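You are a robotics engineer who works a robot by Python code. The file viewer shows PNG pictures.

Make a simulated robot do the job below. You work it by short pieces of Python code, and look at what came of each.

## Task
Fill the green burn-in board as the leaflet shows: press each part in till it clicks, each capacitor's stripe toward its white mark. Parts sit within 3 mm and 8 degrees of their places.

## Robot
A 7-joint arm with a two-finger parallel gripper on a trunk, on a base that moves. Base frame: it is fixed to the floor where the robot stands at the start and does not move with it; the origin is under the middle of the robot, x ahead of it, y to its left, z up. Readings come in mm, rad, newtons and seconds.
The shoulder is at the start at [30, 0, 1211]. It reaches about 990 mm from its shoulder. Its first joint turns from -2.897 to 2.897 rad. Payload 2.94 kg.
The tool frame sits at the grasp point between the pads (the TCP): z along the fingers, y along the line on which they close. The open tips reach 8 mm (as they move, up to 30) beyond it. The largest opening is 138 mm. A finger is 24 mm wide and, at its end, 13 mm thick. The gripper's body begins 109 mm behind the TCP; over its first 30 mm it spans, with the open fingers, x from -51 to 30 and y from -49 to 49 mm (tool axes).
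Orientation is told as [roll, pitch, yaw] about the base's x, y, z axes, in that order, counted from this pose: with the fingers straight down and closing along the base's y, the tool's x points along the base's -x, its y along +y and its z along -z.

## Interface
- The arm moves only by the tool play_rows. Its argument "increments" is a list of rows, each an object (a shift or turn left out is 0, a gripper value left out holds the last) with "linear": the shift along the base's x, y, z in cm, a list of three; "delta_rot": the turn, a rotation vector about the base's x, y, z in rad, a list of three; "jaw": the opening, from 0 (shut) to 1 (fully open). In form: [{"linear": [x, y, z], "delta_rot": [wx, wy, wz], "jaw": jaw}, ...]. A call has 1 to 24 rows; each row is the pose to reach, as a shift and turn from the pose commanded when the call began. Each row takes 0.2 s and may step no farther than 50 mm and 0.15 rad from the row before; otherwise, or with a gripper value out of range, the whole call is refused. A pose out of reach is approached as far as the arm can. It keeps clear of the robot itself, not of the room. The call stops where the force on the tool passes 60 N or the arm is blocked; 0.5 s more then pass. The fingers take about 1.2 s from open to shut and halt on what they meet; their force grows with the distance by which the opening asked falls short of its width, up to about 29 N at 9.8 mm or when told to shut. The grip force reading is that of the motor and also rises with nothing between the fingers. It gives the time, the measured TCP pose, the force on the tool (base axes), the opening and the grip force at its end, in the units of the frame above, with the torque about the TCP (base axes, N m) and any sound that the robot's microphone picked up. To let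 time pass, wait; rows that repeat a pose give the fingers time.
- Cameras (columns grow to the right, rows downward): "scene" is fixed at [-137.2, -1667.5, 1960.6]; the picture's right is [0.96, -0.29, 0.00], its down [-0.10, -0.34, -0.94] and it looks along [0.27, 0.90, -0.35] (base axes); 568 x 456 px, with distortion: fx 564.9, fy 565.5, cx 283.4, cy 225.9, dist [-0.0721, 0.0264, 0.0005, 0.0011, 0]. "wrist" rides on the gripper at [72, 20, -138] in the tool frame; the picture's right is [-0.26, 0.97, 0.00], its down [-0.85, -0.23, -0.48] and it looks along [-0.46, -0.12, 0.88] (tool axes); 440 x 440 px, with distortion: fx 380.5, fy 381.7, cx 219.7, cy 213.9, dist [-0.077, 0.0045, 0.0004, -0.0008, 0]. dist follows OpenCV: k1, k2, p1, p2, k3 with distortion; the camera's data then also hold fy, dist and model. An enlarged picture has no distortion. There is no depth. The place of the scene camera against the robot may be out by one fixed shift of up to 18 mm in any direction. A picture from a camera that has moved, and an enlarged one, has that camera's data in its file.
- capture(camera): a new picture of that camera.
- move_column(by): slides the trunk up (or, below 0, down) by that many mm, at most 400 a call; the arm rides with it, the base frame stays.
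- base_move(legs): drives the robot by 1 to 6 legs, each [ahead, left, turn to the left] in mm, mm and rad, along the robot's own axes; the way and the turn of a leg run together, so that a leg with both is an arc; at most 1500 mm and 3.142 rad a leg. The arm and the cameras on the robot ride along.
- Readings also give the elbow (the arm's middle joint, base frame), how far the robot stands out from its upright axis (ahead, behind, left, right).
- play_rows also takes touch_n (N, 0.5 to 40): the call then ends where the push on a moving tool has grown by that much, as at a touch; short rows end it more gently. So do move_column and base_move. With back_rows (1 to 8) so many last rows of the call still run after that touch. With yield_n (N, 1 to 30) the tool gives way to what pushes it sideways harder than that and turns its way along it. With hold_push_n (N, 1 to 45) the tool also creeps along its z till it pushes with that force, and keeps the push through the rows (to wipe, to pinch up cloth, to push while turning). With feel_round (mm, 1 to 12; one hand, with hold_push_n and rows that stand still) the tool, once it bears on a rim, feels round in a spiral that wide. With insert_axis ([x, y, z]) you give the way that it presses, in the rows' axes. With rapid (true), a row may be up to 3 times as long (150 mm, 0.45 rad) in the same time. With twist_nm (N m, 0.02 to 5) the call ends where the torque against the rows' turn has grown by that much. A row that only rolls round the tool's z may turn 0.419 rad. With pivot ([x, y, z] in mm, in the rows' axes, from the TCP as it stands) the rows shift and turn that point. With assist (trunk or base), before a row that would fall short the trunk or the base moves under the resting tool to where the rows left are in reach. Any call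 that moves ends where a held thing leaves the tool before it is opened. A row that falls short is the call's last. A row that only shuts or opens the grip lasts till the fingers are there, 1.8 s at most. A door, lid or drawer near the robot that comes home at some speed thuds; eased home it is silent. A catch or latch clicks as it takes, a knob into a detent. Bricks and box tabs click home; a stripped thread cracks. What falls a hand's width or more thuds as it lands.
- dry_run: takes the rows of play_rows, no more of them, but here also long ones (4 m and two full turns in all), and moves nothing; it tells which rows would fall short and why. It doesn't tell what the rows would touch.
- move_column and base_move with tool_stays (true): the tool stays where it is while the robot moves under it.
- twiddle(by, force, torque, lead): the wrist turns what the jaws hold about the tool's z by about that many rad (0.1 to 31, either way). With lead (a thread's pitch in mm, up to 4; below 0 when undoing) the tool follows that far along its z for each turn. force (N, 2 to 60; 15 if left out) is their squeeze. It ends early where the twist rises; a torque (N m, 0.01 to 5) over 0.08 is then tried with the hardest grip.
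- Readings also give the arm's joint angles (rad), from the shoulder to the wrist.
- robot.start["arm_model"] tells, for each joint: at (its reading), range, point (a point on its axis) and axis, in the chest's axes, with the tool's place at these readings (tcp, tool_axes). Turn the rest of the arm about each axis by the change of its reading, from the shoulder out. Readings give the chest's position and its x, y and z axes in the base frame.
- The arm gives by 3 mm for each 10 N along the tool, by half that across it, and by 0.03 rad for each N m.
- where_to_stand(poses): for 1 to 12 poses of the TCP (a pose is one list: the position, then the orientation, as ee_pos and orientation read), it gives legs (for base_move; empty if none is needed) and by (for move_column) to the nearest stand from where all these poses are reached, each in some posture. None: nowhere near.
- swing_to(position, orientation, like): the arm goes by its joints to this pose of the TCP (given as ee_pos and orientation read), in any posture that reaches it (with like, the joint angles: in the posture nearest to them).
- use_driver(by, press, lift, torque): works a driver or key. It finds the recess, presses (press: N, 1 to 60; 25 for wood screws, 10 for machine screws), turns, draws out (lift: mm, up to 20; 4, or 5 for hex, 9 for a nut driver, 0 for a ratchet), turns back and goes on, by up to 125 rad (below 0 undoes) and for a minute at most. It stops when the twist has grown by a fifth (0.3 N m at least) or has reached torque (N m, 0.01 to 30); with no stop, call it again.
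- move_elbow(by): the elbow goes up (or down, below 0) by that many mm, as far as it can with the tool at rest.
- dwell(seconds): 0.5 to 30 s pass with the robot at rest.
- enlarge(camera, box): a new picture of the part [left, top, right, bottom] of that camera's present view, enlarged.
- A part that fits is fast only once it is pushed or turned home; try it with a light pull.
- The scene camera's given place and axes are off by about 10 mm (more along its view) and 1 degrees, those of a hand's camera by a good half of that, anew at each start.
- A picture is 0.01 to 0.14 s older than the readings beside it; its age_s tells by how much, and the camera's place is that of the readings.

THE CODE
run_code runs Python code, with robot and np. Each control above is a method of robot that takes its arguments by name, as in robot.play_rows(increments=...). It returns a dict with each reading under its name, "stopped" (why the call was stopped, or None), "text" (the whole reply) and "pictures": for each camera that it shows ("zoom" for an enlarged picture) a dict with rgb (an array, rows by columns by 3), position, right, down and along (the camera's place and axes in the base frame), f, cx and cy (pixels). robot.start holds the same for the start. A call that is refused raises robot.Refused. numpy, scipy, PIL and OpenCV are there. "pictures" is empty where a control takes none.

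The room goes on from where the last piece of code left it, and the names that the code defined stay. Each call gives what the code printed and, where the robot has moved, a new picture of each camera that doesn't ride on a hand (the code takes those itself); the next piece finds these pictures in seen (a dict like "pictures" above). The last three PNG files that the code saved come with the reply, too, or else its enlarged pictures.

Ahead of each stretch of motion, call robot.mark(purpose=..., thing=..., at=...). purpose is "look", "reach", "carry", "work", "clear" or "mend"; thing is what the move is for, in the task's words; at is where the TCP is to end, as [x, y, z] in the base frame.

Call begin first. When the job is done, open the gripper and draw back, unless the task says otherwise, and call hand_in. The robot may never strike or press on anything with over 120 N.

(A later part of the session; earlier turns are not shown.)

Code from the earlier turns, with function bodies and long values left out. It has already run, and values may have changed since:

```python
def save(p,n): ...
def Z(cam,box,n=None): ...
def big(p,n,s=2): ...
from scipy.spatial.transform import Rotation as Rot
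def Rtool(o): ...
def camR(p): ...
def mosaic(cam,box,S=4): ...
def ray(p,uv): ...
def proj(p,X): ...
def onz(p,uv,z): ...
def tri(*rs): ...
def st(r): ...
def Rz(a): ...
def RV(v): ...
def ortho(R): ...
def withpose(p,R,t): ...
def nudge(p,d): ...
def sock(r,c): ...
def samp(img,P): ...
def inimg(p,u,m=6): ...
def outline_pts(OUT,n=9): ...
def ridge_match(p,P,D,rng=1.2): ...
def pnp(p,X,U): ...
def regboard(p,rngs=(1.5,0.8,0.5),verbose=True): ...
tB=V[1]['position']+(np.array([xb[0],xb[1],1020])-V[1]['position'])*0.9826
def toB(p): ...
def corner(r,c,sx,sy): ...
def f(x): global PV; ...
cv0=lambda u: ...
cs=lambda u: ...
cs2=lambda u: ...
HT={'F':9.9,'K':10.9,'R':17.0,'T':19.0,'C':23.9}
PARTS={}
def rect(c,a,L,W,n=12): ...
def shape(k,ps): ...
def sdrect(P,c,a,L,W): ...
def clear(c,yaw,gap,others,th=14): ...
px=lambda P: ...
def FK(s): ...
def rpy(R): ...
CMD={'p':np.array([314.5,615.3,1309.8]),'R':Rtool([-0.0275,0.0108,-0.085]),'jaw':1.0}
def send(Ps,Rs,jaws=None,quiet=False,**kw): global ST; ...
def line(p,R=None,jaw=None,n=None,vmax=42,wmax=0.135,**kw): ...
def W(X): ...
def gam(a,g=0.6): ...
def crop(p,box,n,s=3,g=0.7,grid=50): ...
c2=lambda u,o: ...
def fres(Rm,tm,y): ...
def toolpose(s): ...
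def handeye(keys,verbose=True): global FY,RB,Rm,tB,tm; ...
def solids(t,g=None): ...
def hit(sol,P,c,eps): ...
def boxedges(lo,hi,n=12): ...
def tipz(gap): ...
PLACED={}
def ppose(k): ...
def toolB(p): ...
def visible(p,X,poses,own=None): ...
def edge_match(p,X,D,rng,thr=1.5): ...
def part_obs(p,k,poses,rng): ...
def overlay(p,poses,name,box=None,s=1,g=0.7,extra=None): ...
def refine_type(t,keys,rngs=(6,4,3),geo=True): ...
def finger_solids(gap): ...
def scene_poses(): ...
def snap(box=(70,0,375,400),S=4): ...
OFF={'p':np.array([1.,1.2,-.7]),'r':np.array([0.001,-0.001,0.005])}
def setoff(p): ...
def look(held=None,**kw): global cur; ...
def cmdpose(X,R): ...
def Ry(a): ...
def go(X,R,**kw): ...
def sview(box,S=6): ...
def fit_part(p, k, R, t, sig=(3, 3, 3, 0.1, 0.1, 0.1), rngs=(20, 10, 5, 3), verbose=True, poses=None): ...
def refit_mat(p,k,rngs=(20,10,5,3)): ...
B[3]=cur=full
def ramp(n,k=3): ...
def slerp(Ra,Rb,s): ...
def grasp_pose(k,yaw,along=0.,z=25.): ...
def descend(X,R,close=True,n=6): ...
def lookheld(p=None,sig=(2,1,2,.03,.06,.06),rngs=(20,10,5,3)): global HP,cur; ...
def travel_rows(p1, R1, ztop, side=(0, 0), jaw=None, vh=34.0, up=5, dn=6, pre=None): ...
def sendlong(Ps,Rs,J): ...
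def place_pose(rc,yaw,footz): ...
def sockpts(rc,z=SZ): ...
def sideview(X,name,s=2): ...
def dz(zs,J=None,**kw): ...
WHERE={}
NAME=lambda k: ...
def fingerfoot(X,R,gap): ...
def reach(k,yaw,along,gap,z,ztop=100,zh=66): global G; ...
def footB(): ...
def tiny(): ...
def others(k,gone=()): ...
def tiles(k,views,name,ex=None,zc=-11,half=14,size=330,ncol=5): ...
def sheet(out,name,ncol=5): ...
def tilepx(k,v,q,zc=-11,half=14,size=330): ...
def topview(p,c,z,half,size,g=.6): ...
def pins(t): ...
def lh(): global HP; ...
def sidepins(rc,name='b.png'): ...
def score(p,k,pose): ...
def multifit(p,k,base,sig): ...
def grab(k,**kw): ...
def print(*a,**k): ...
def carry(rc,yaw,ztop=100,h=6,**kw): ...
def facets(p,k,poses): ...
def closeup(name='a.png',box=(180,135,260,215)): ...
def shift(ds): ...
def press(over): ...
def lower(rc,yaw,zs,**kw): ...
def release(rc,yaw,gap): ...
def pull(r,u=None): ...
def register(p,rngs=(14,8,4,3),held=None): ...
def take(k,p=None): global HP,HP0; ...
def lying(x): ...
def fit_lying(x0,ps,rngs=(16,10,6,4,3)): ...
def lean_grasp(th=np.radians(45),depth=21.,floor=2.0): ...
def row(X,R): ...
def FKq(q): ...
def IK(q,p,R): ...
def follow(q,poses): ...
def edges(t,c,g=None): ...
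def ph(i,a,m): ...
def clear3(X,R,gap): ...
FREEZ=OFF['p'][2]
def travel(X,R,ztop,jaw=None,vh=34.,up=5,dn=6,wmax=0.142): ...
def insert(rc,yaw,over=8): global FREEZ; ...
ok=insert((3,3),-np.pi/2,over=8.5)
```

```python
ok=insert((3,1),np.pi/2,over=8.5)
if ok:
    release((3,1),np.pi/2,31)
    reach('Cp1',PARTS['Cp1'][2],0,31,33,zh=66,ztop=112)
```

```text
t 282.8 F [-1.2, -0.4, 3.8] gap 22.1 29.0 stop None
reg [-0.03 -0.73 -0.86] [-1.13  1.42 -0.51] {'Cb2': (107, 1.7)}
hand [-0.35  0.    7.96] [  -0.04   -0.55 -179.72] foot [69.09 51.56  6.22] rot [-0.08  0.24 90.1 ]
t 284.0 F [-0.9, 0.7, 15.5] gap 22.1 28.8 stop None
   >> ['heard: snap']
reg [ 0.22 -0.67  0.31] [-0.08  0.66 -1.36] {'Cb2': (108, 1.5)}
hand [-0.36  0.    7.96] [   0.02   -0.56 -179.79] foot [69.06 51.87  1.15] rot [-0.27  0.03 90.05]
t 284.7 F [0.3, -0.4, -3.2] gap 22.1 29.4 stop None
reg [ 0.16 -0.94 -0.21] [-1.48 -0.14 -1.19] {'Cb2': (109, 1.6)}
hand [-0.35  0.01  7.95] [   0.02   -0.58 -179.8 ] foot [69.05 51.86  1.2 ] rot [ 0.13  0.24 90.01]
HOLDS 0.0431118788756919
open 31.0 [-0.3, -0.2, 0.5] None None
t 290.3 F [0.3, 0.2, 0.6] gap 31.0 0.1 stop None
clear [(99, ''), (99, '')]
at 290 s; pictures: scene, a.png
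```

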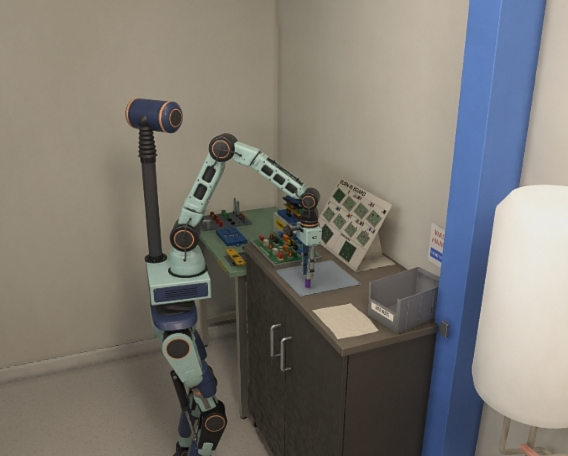

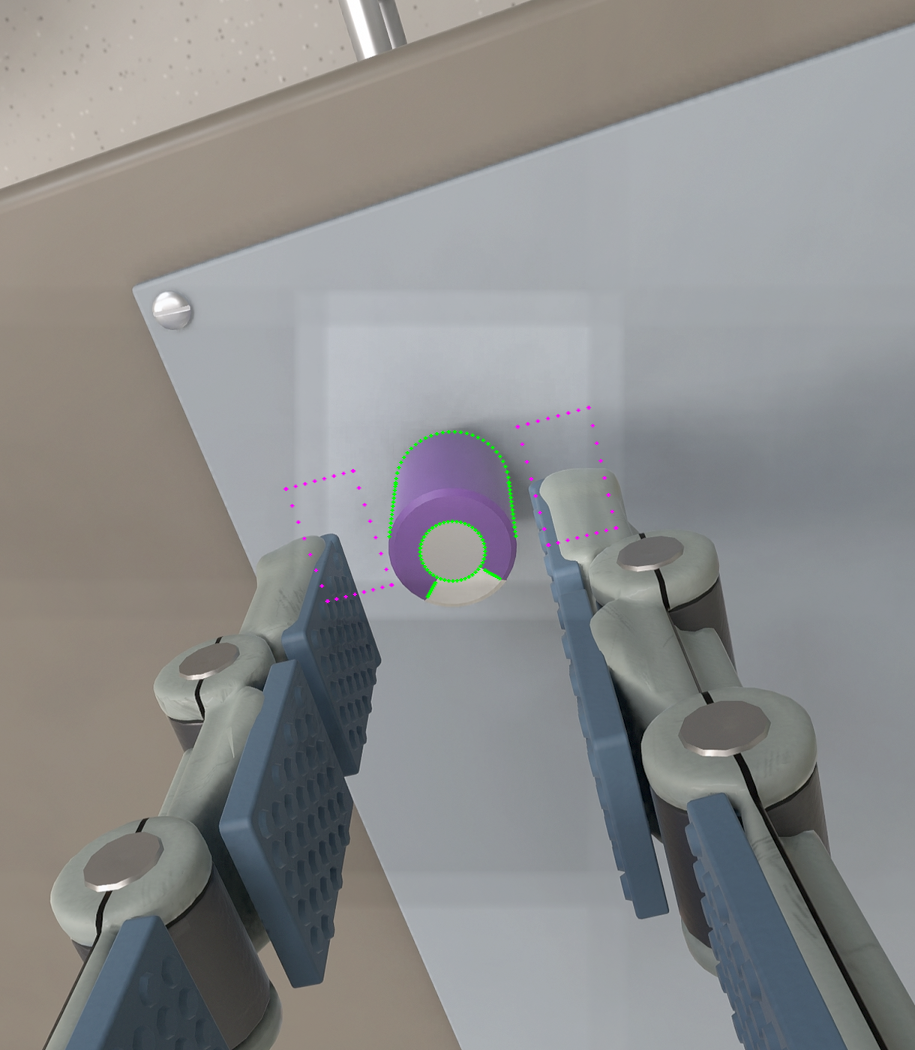

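```python
grab('Cp1'); carry((1,2),-np.pi/2,ztop=120,up=5,dn=7); sideview(sock(1,2)+[0,0,25],'b.png',1.3);
```

```text
t 292.5 F [-0.2, 0.8, -0.4] gap 22.1 28.8 stop None
   >> ['mean force: [0.07, 0.01, 0.0]']
no features
prior [1.15 0.87 8.56]
scores [(16, -1.6), (23, -0.5), (94, 0.8), (95, 0.8), (95, 0.8), (95, 0.8), (95, 0.8), (42, 1.2), (24, 1.8), (13, 3.3), (12, 3.9)]
no features
hand [ 0.84 -0.2   8.1 ] [ 0.33  0.27 -0.26] foot [ -63.95 -359.9   -13.33] rot [-0.03  0.13 -1.74]
board clear [(6.4, 'Ty2'), (9.9, 'K1')] tool yaw -90.0
t 297.0 F [1.6, 0.7, -0.4] gap 22.1 29.2 stop None
hand [ 0.83 -0.2   8.12] [ 0.35  0.23 -0.26] foot [-23.64  -0.09  13.64] rot [ -0.17   0.01 -90.1 ]
target [-23.   0.   0.]
at 297 s; pictures: scene, a.png, b.png
```

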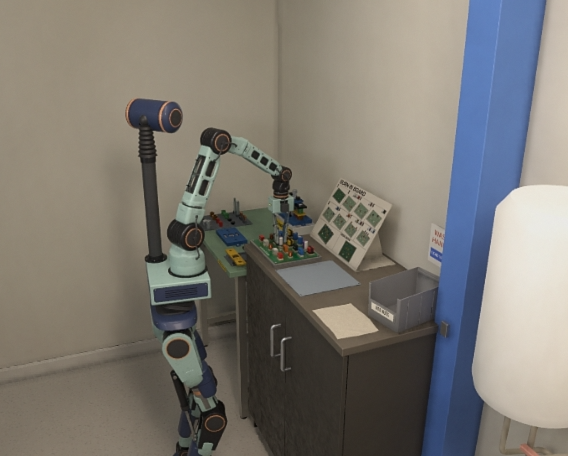

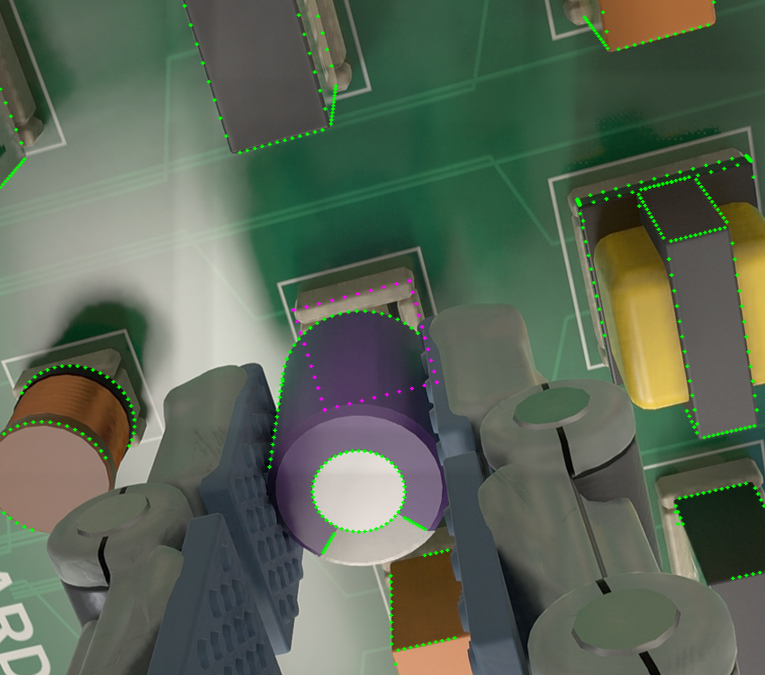

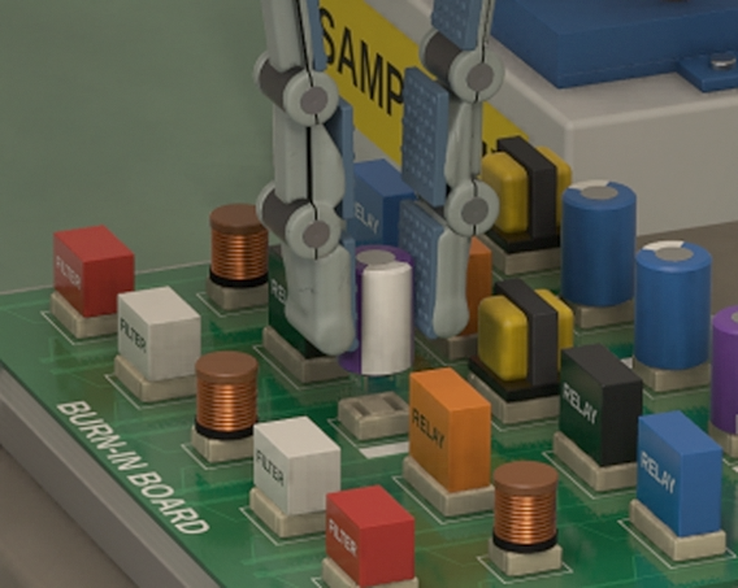

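```python
ok=insert((1,2),-np.pi/2,over=8.5)
if ok:
    release((1,2),-np.pi/2,28)
    p1,R1=cmdpose([-45,60,255],Ry(-np.pi/2)); p0=CMD['p']; robot.mark(purpose='clear',thing='burn-in board',at=p1.round().tolist())
    n=10; r=send([p0+(p1-p0)*[ph(i,3,7),ph(i,3,7),ph(i,0,n)] for i in range(n)],[CMD['R']]*n,[None]*4+[1.]*6)
    look(box=(0,0,440,330)); save(cur,'a.png')
    for k,rc in sorted(WHERE.items(),key=lambda a:a[1]):
        R,t=fit_part(cur,k,*PLACED[k],sig=(2,2,.5,.005,.005,.1 if k[0]!='K' else 1e-5),rngs=(6,4,3),verbose=False)
        print(rc,k,t-sock(*rc)-[0,0,HT[k[0]]+15.1],np.degrees(Rot.from_matrix(R).as_euler('xyz')).round(1),int(score(cur,k,(R,t))))
    p=Z('scene',[245,215,335,287]); big(p,'b.png')
```

```text
t 298.3 F [0.9, -2.5, 6.2] gap 22.1 28.5 stop None
hand [ 0.82 -0.21  8.12] [ 0.35  0.24 -0.27] foot [-23.06   0.13   4.67] rot [  0.01  -0.01 -90.16]
t 299.5 F [-1.0, -1.6, 19.7] gap 22.1 28.7 stop None
   >> ['heard: snap']
hand [ 0.83 -0.22  8.11] [ 0.32  0.25 -0.26] foot [-23.04   0.27   0.81] rot [  0.12   0.14 -90.07]
t 300.2 F [1.3, 1.0, -2.2] gap 22.1 29.1 stop None
hand [ 0.84 -0.21  8.1 ] [ 0.32  0.26 -0.26] foot [-23.06   0.27   0.86] rot [ -0.16   0.06 -90.09]
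HOLDS 0.05056797257040557
open 27.5 [0.3, -0.7, 0.6] None None
t 303.3 F [0.1, 0.1, -0.9] gap 138.1 0.2 stop None
(0, 0) Fr1 [-0.21 -0.08  0.42] [  0.4   0.6 -89.6] 86
(0, 1) Fw2 [0.02 0.22 0.59] [-0.3 -0.4 90.1] 89
(0, 2) K1 [-0.02 -0.09 -0.01] [-0.  -0.2 90. ] 61
(0, 3) Fw1 [-0.03  0.21  0.29] [  0.2  -0.1 -90.2] 97
(0, 4) Fr2 [-0.04 -0.02  0.14] [-0.2  0.2 89.6] 91
(1, 0) K3 [0.02 0.09 0.22] [-0.1  0.3 90. ] 53
(1, 1) Rk1 [-0.2   0.38 -0.19] [-0.1 -0.2 89.3] 87
(1, 2) Cp1 [ 0.05  0.4  -0.23] [  0.2  -0.1 -90.2] 115
(1, 3) Ro1 [0.   0.53 0.25] [ -0.3  -0.1 -90.6] 104
(1, 4) K2 [-0.08 -0.21 -0.11] [-0.1 -0.3 90. ] 58
(2, 0) Rb2 [0.   0.13 0.07] [ 0.1 -0.4 90.1] 94
(2, 1) Ro2 [-0.27  0.52  0.38] [-0.2 -0.1 89.9] 102
(2, 2) Ty2 [ 0.03  0.01 -0.05] [ 0.1 -0.  90.8] 129
(2, 3) Rk2 [0.47 0.27 0.08] [-0.1 -0.1 91.4] 86
(2, 4) Rb1 [ 0.15 -0.18  0.09] [  0.   -0.2 -90.3] 95
(3, 0) Ty1 [-0.05  0.09 -0.06] [ 0.1  0.1 89.8] 65
(3, 1) Cb1 [-0.03 -0.01  0.3 ] [-0.  -0.  90.4] 143
(3, 2) Cb2 [0.06 0.07 0.12] [ 0.  -0.1 90.5] 144
(3, 3) Cp2 [ 0.07 -0.27 -0.39] [ -0.   -0.2 -90.5] 118
(3, 4) Tr [ 0.01 -0.   -0.07] [ 0.2 -0.  90. ] 153
at 303 s; pictures: scene, a.png, b.png
```

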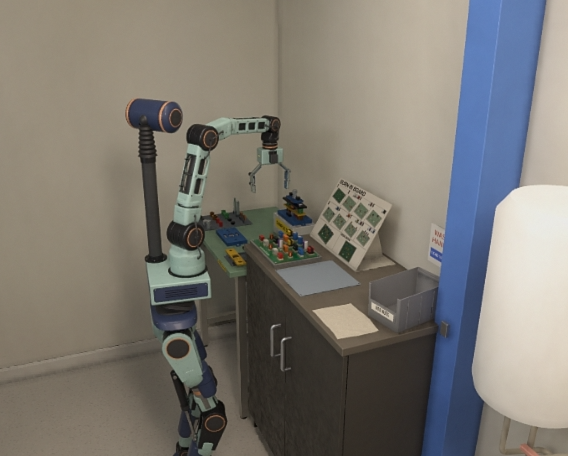

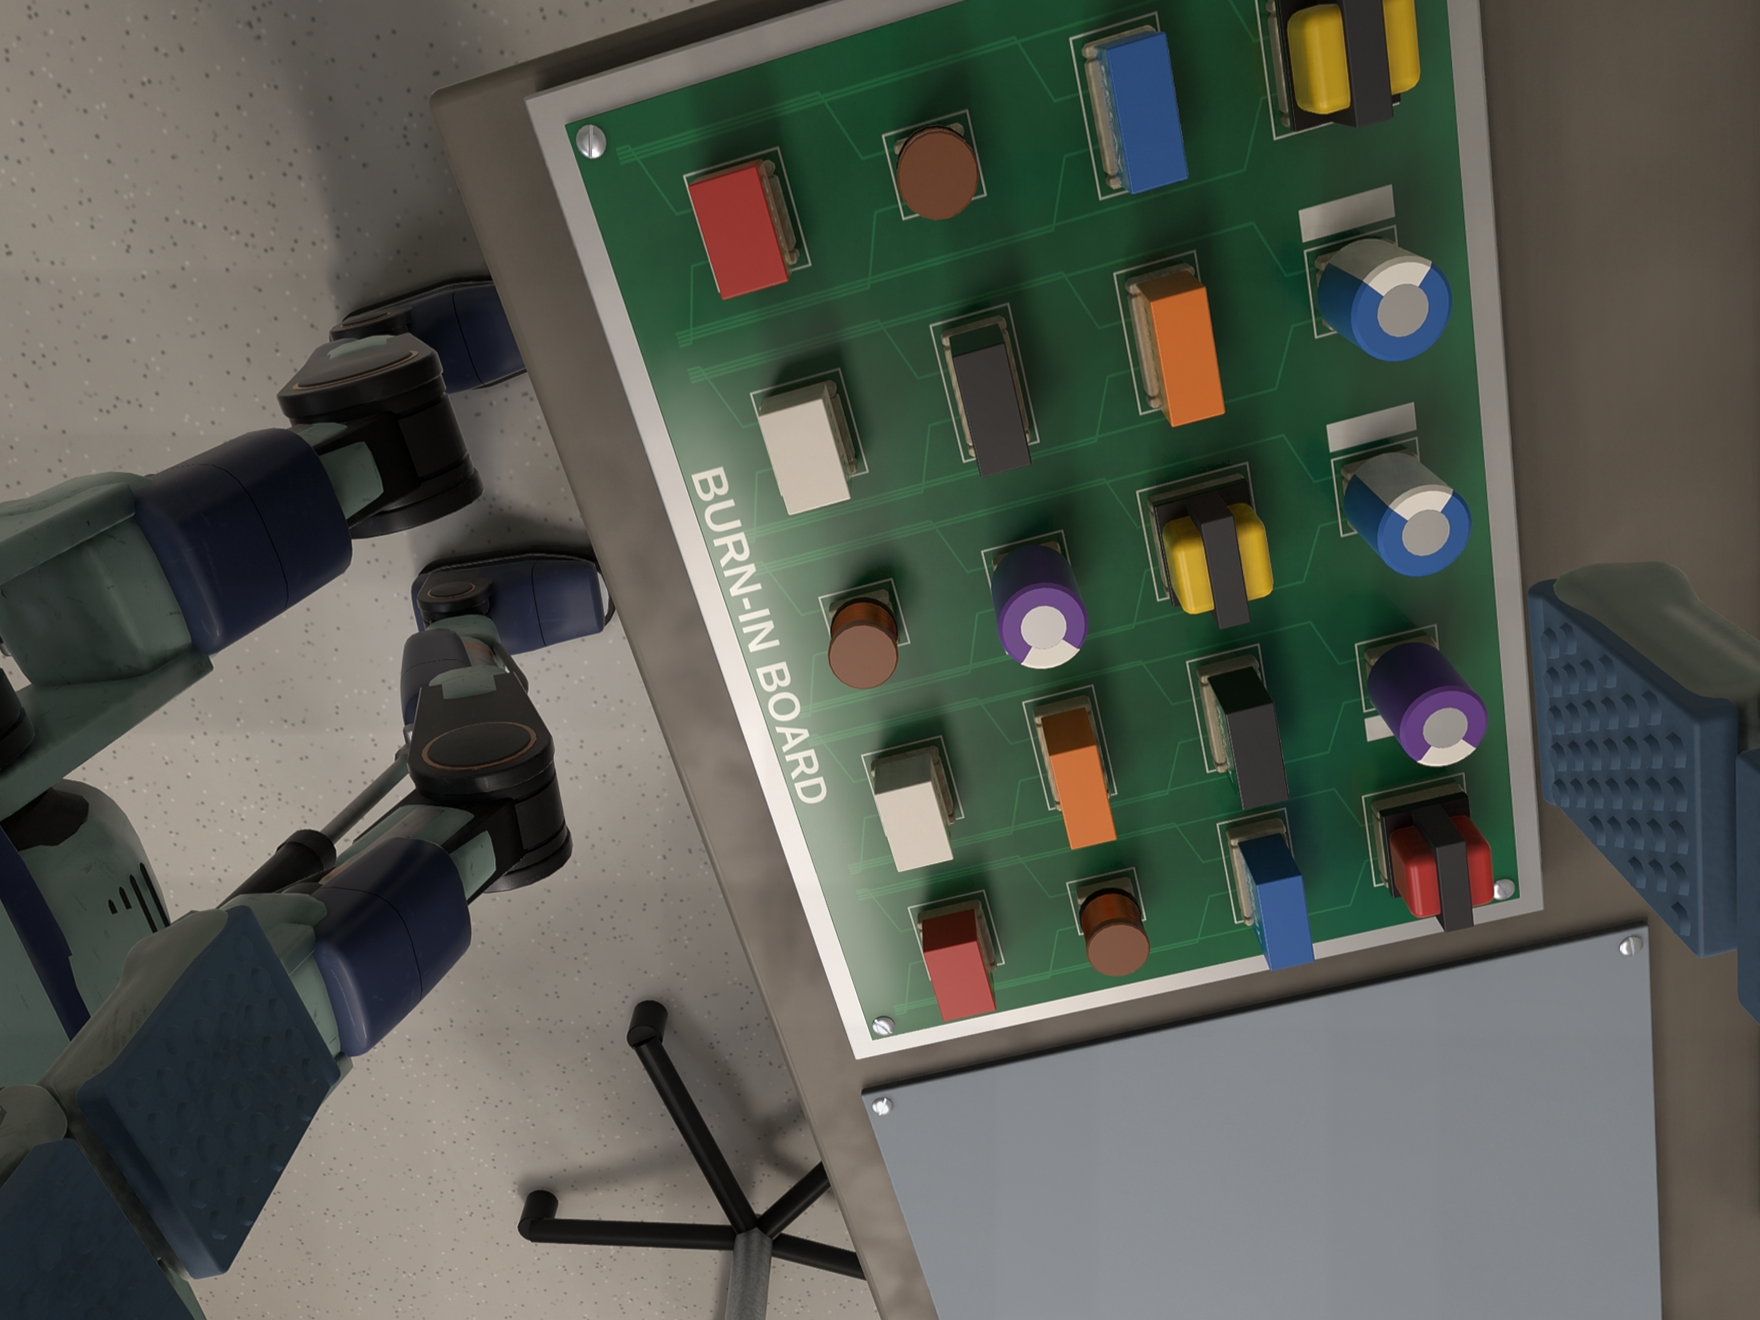

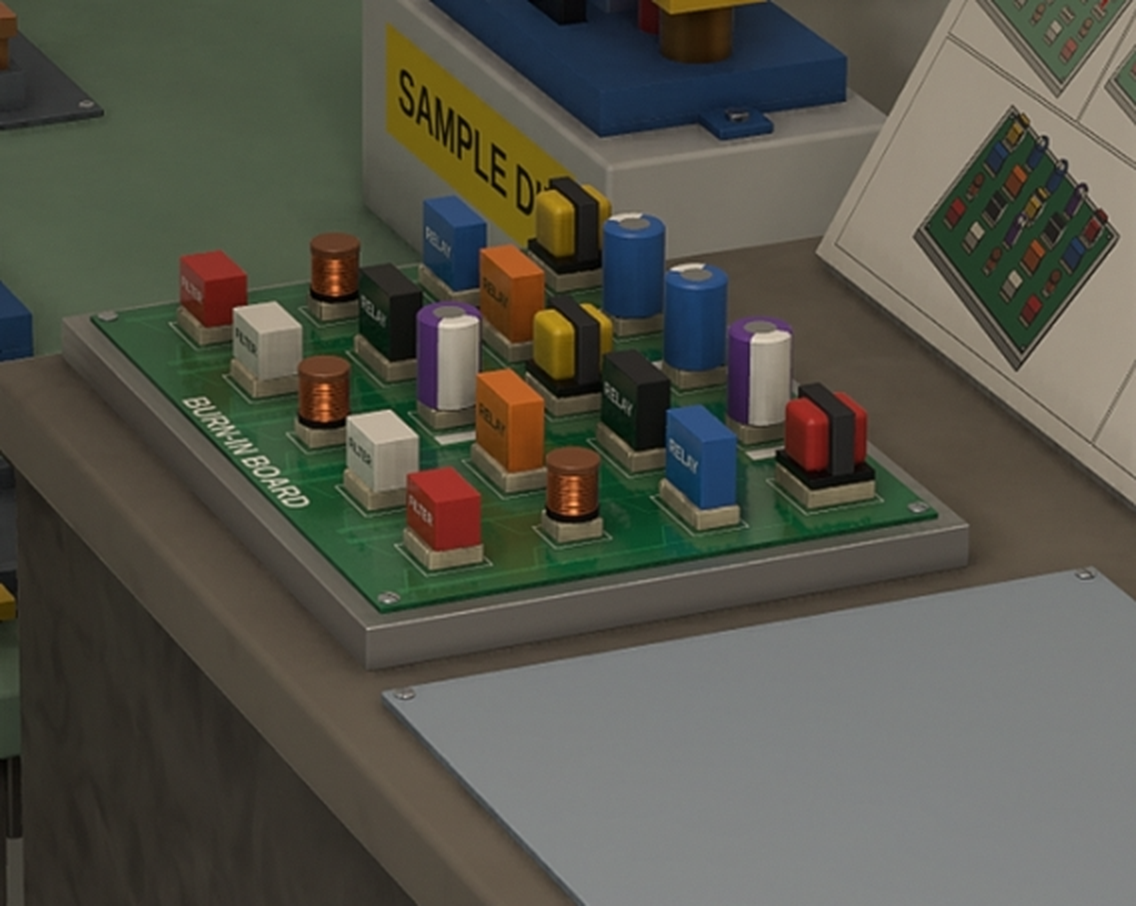

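Request:
hand_in()

```text
Handed in.
```

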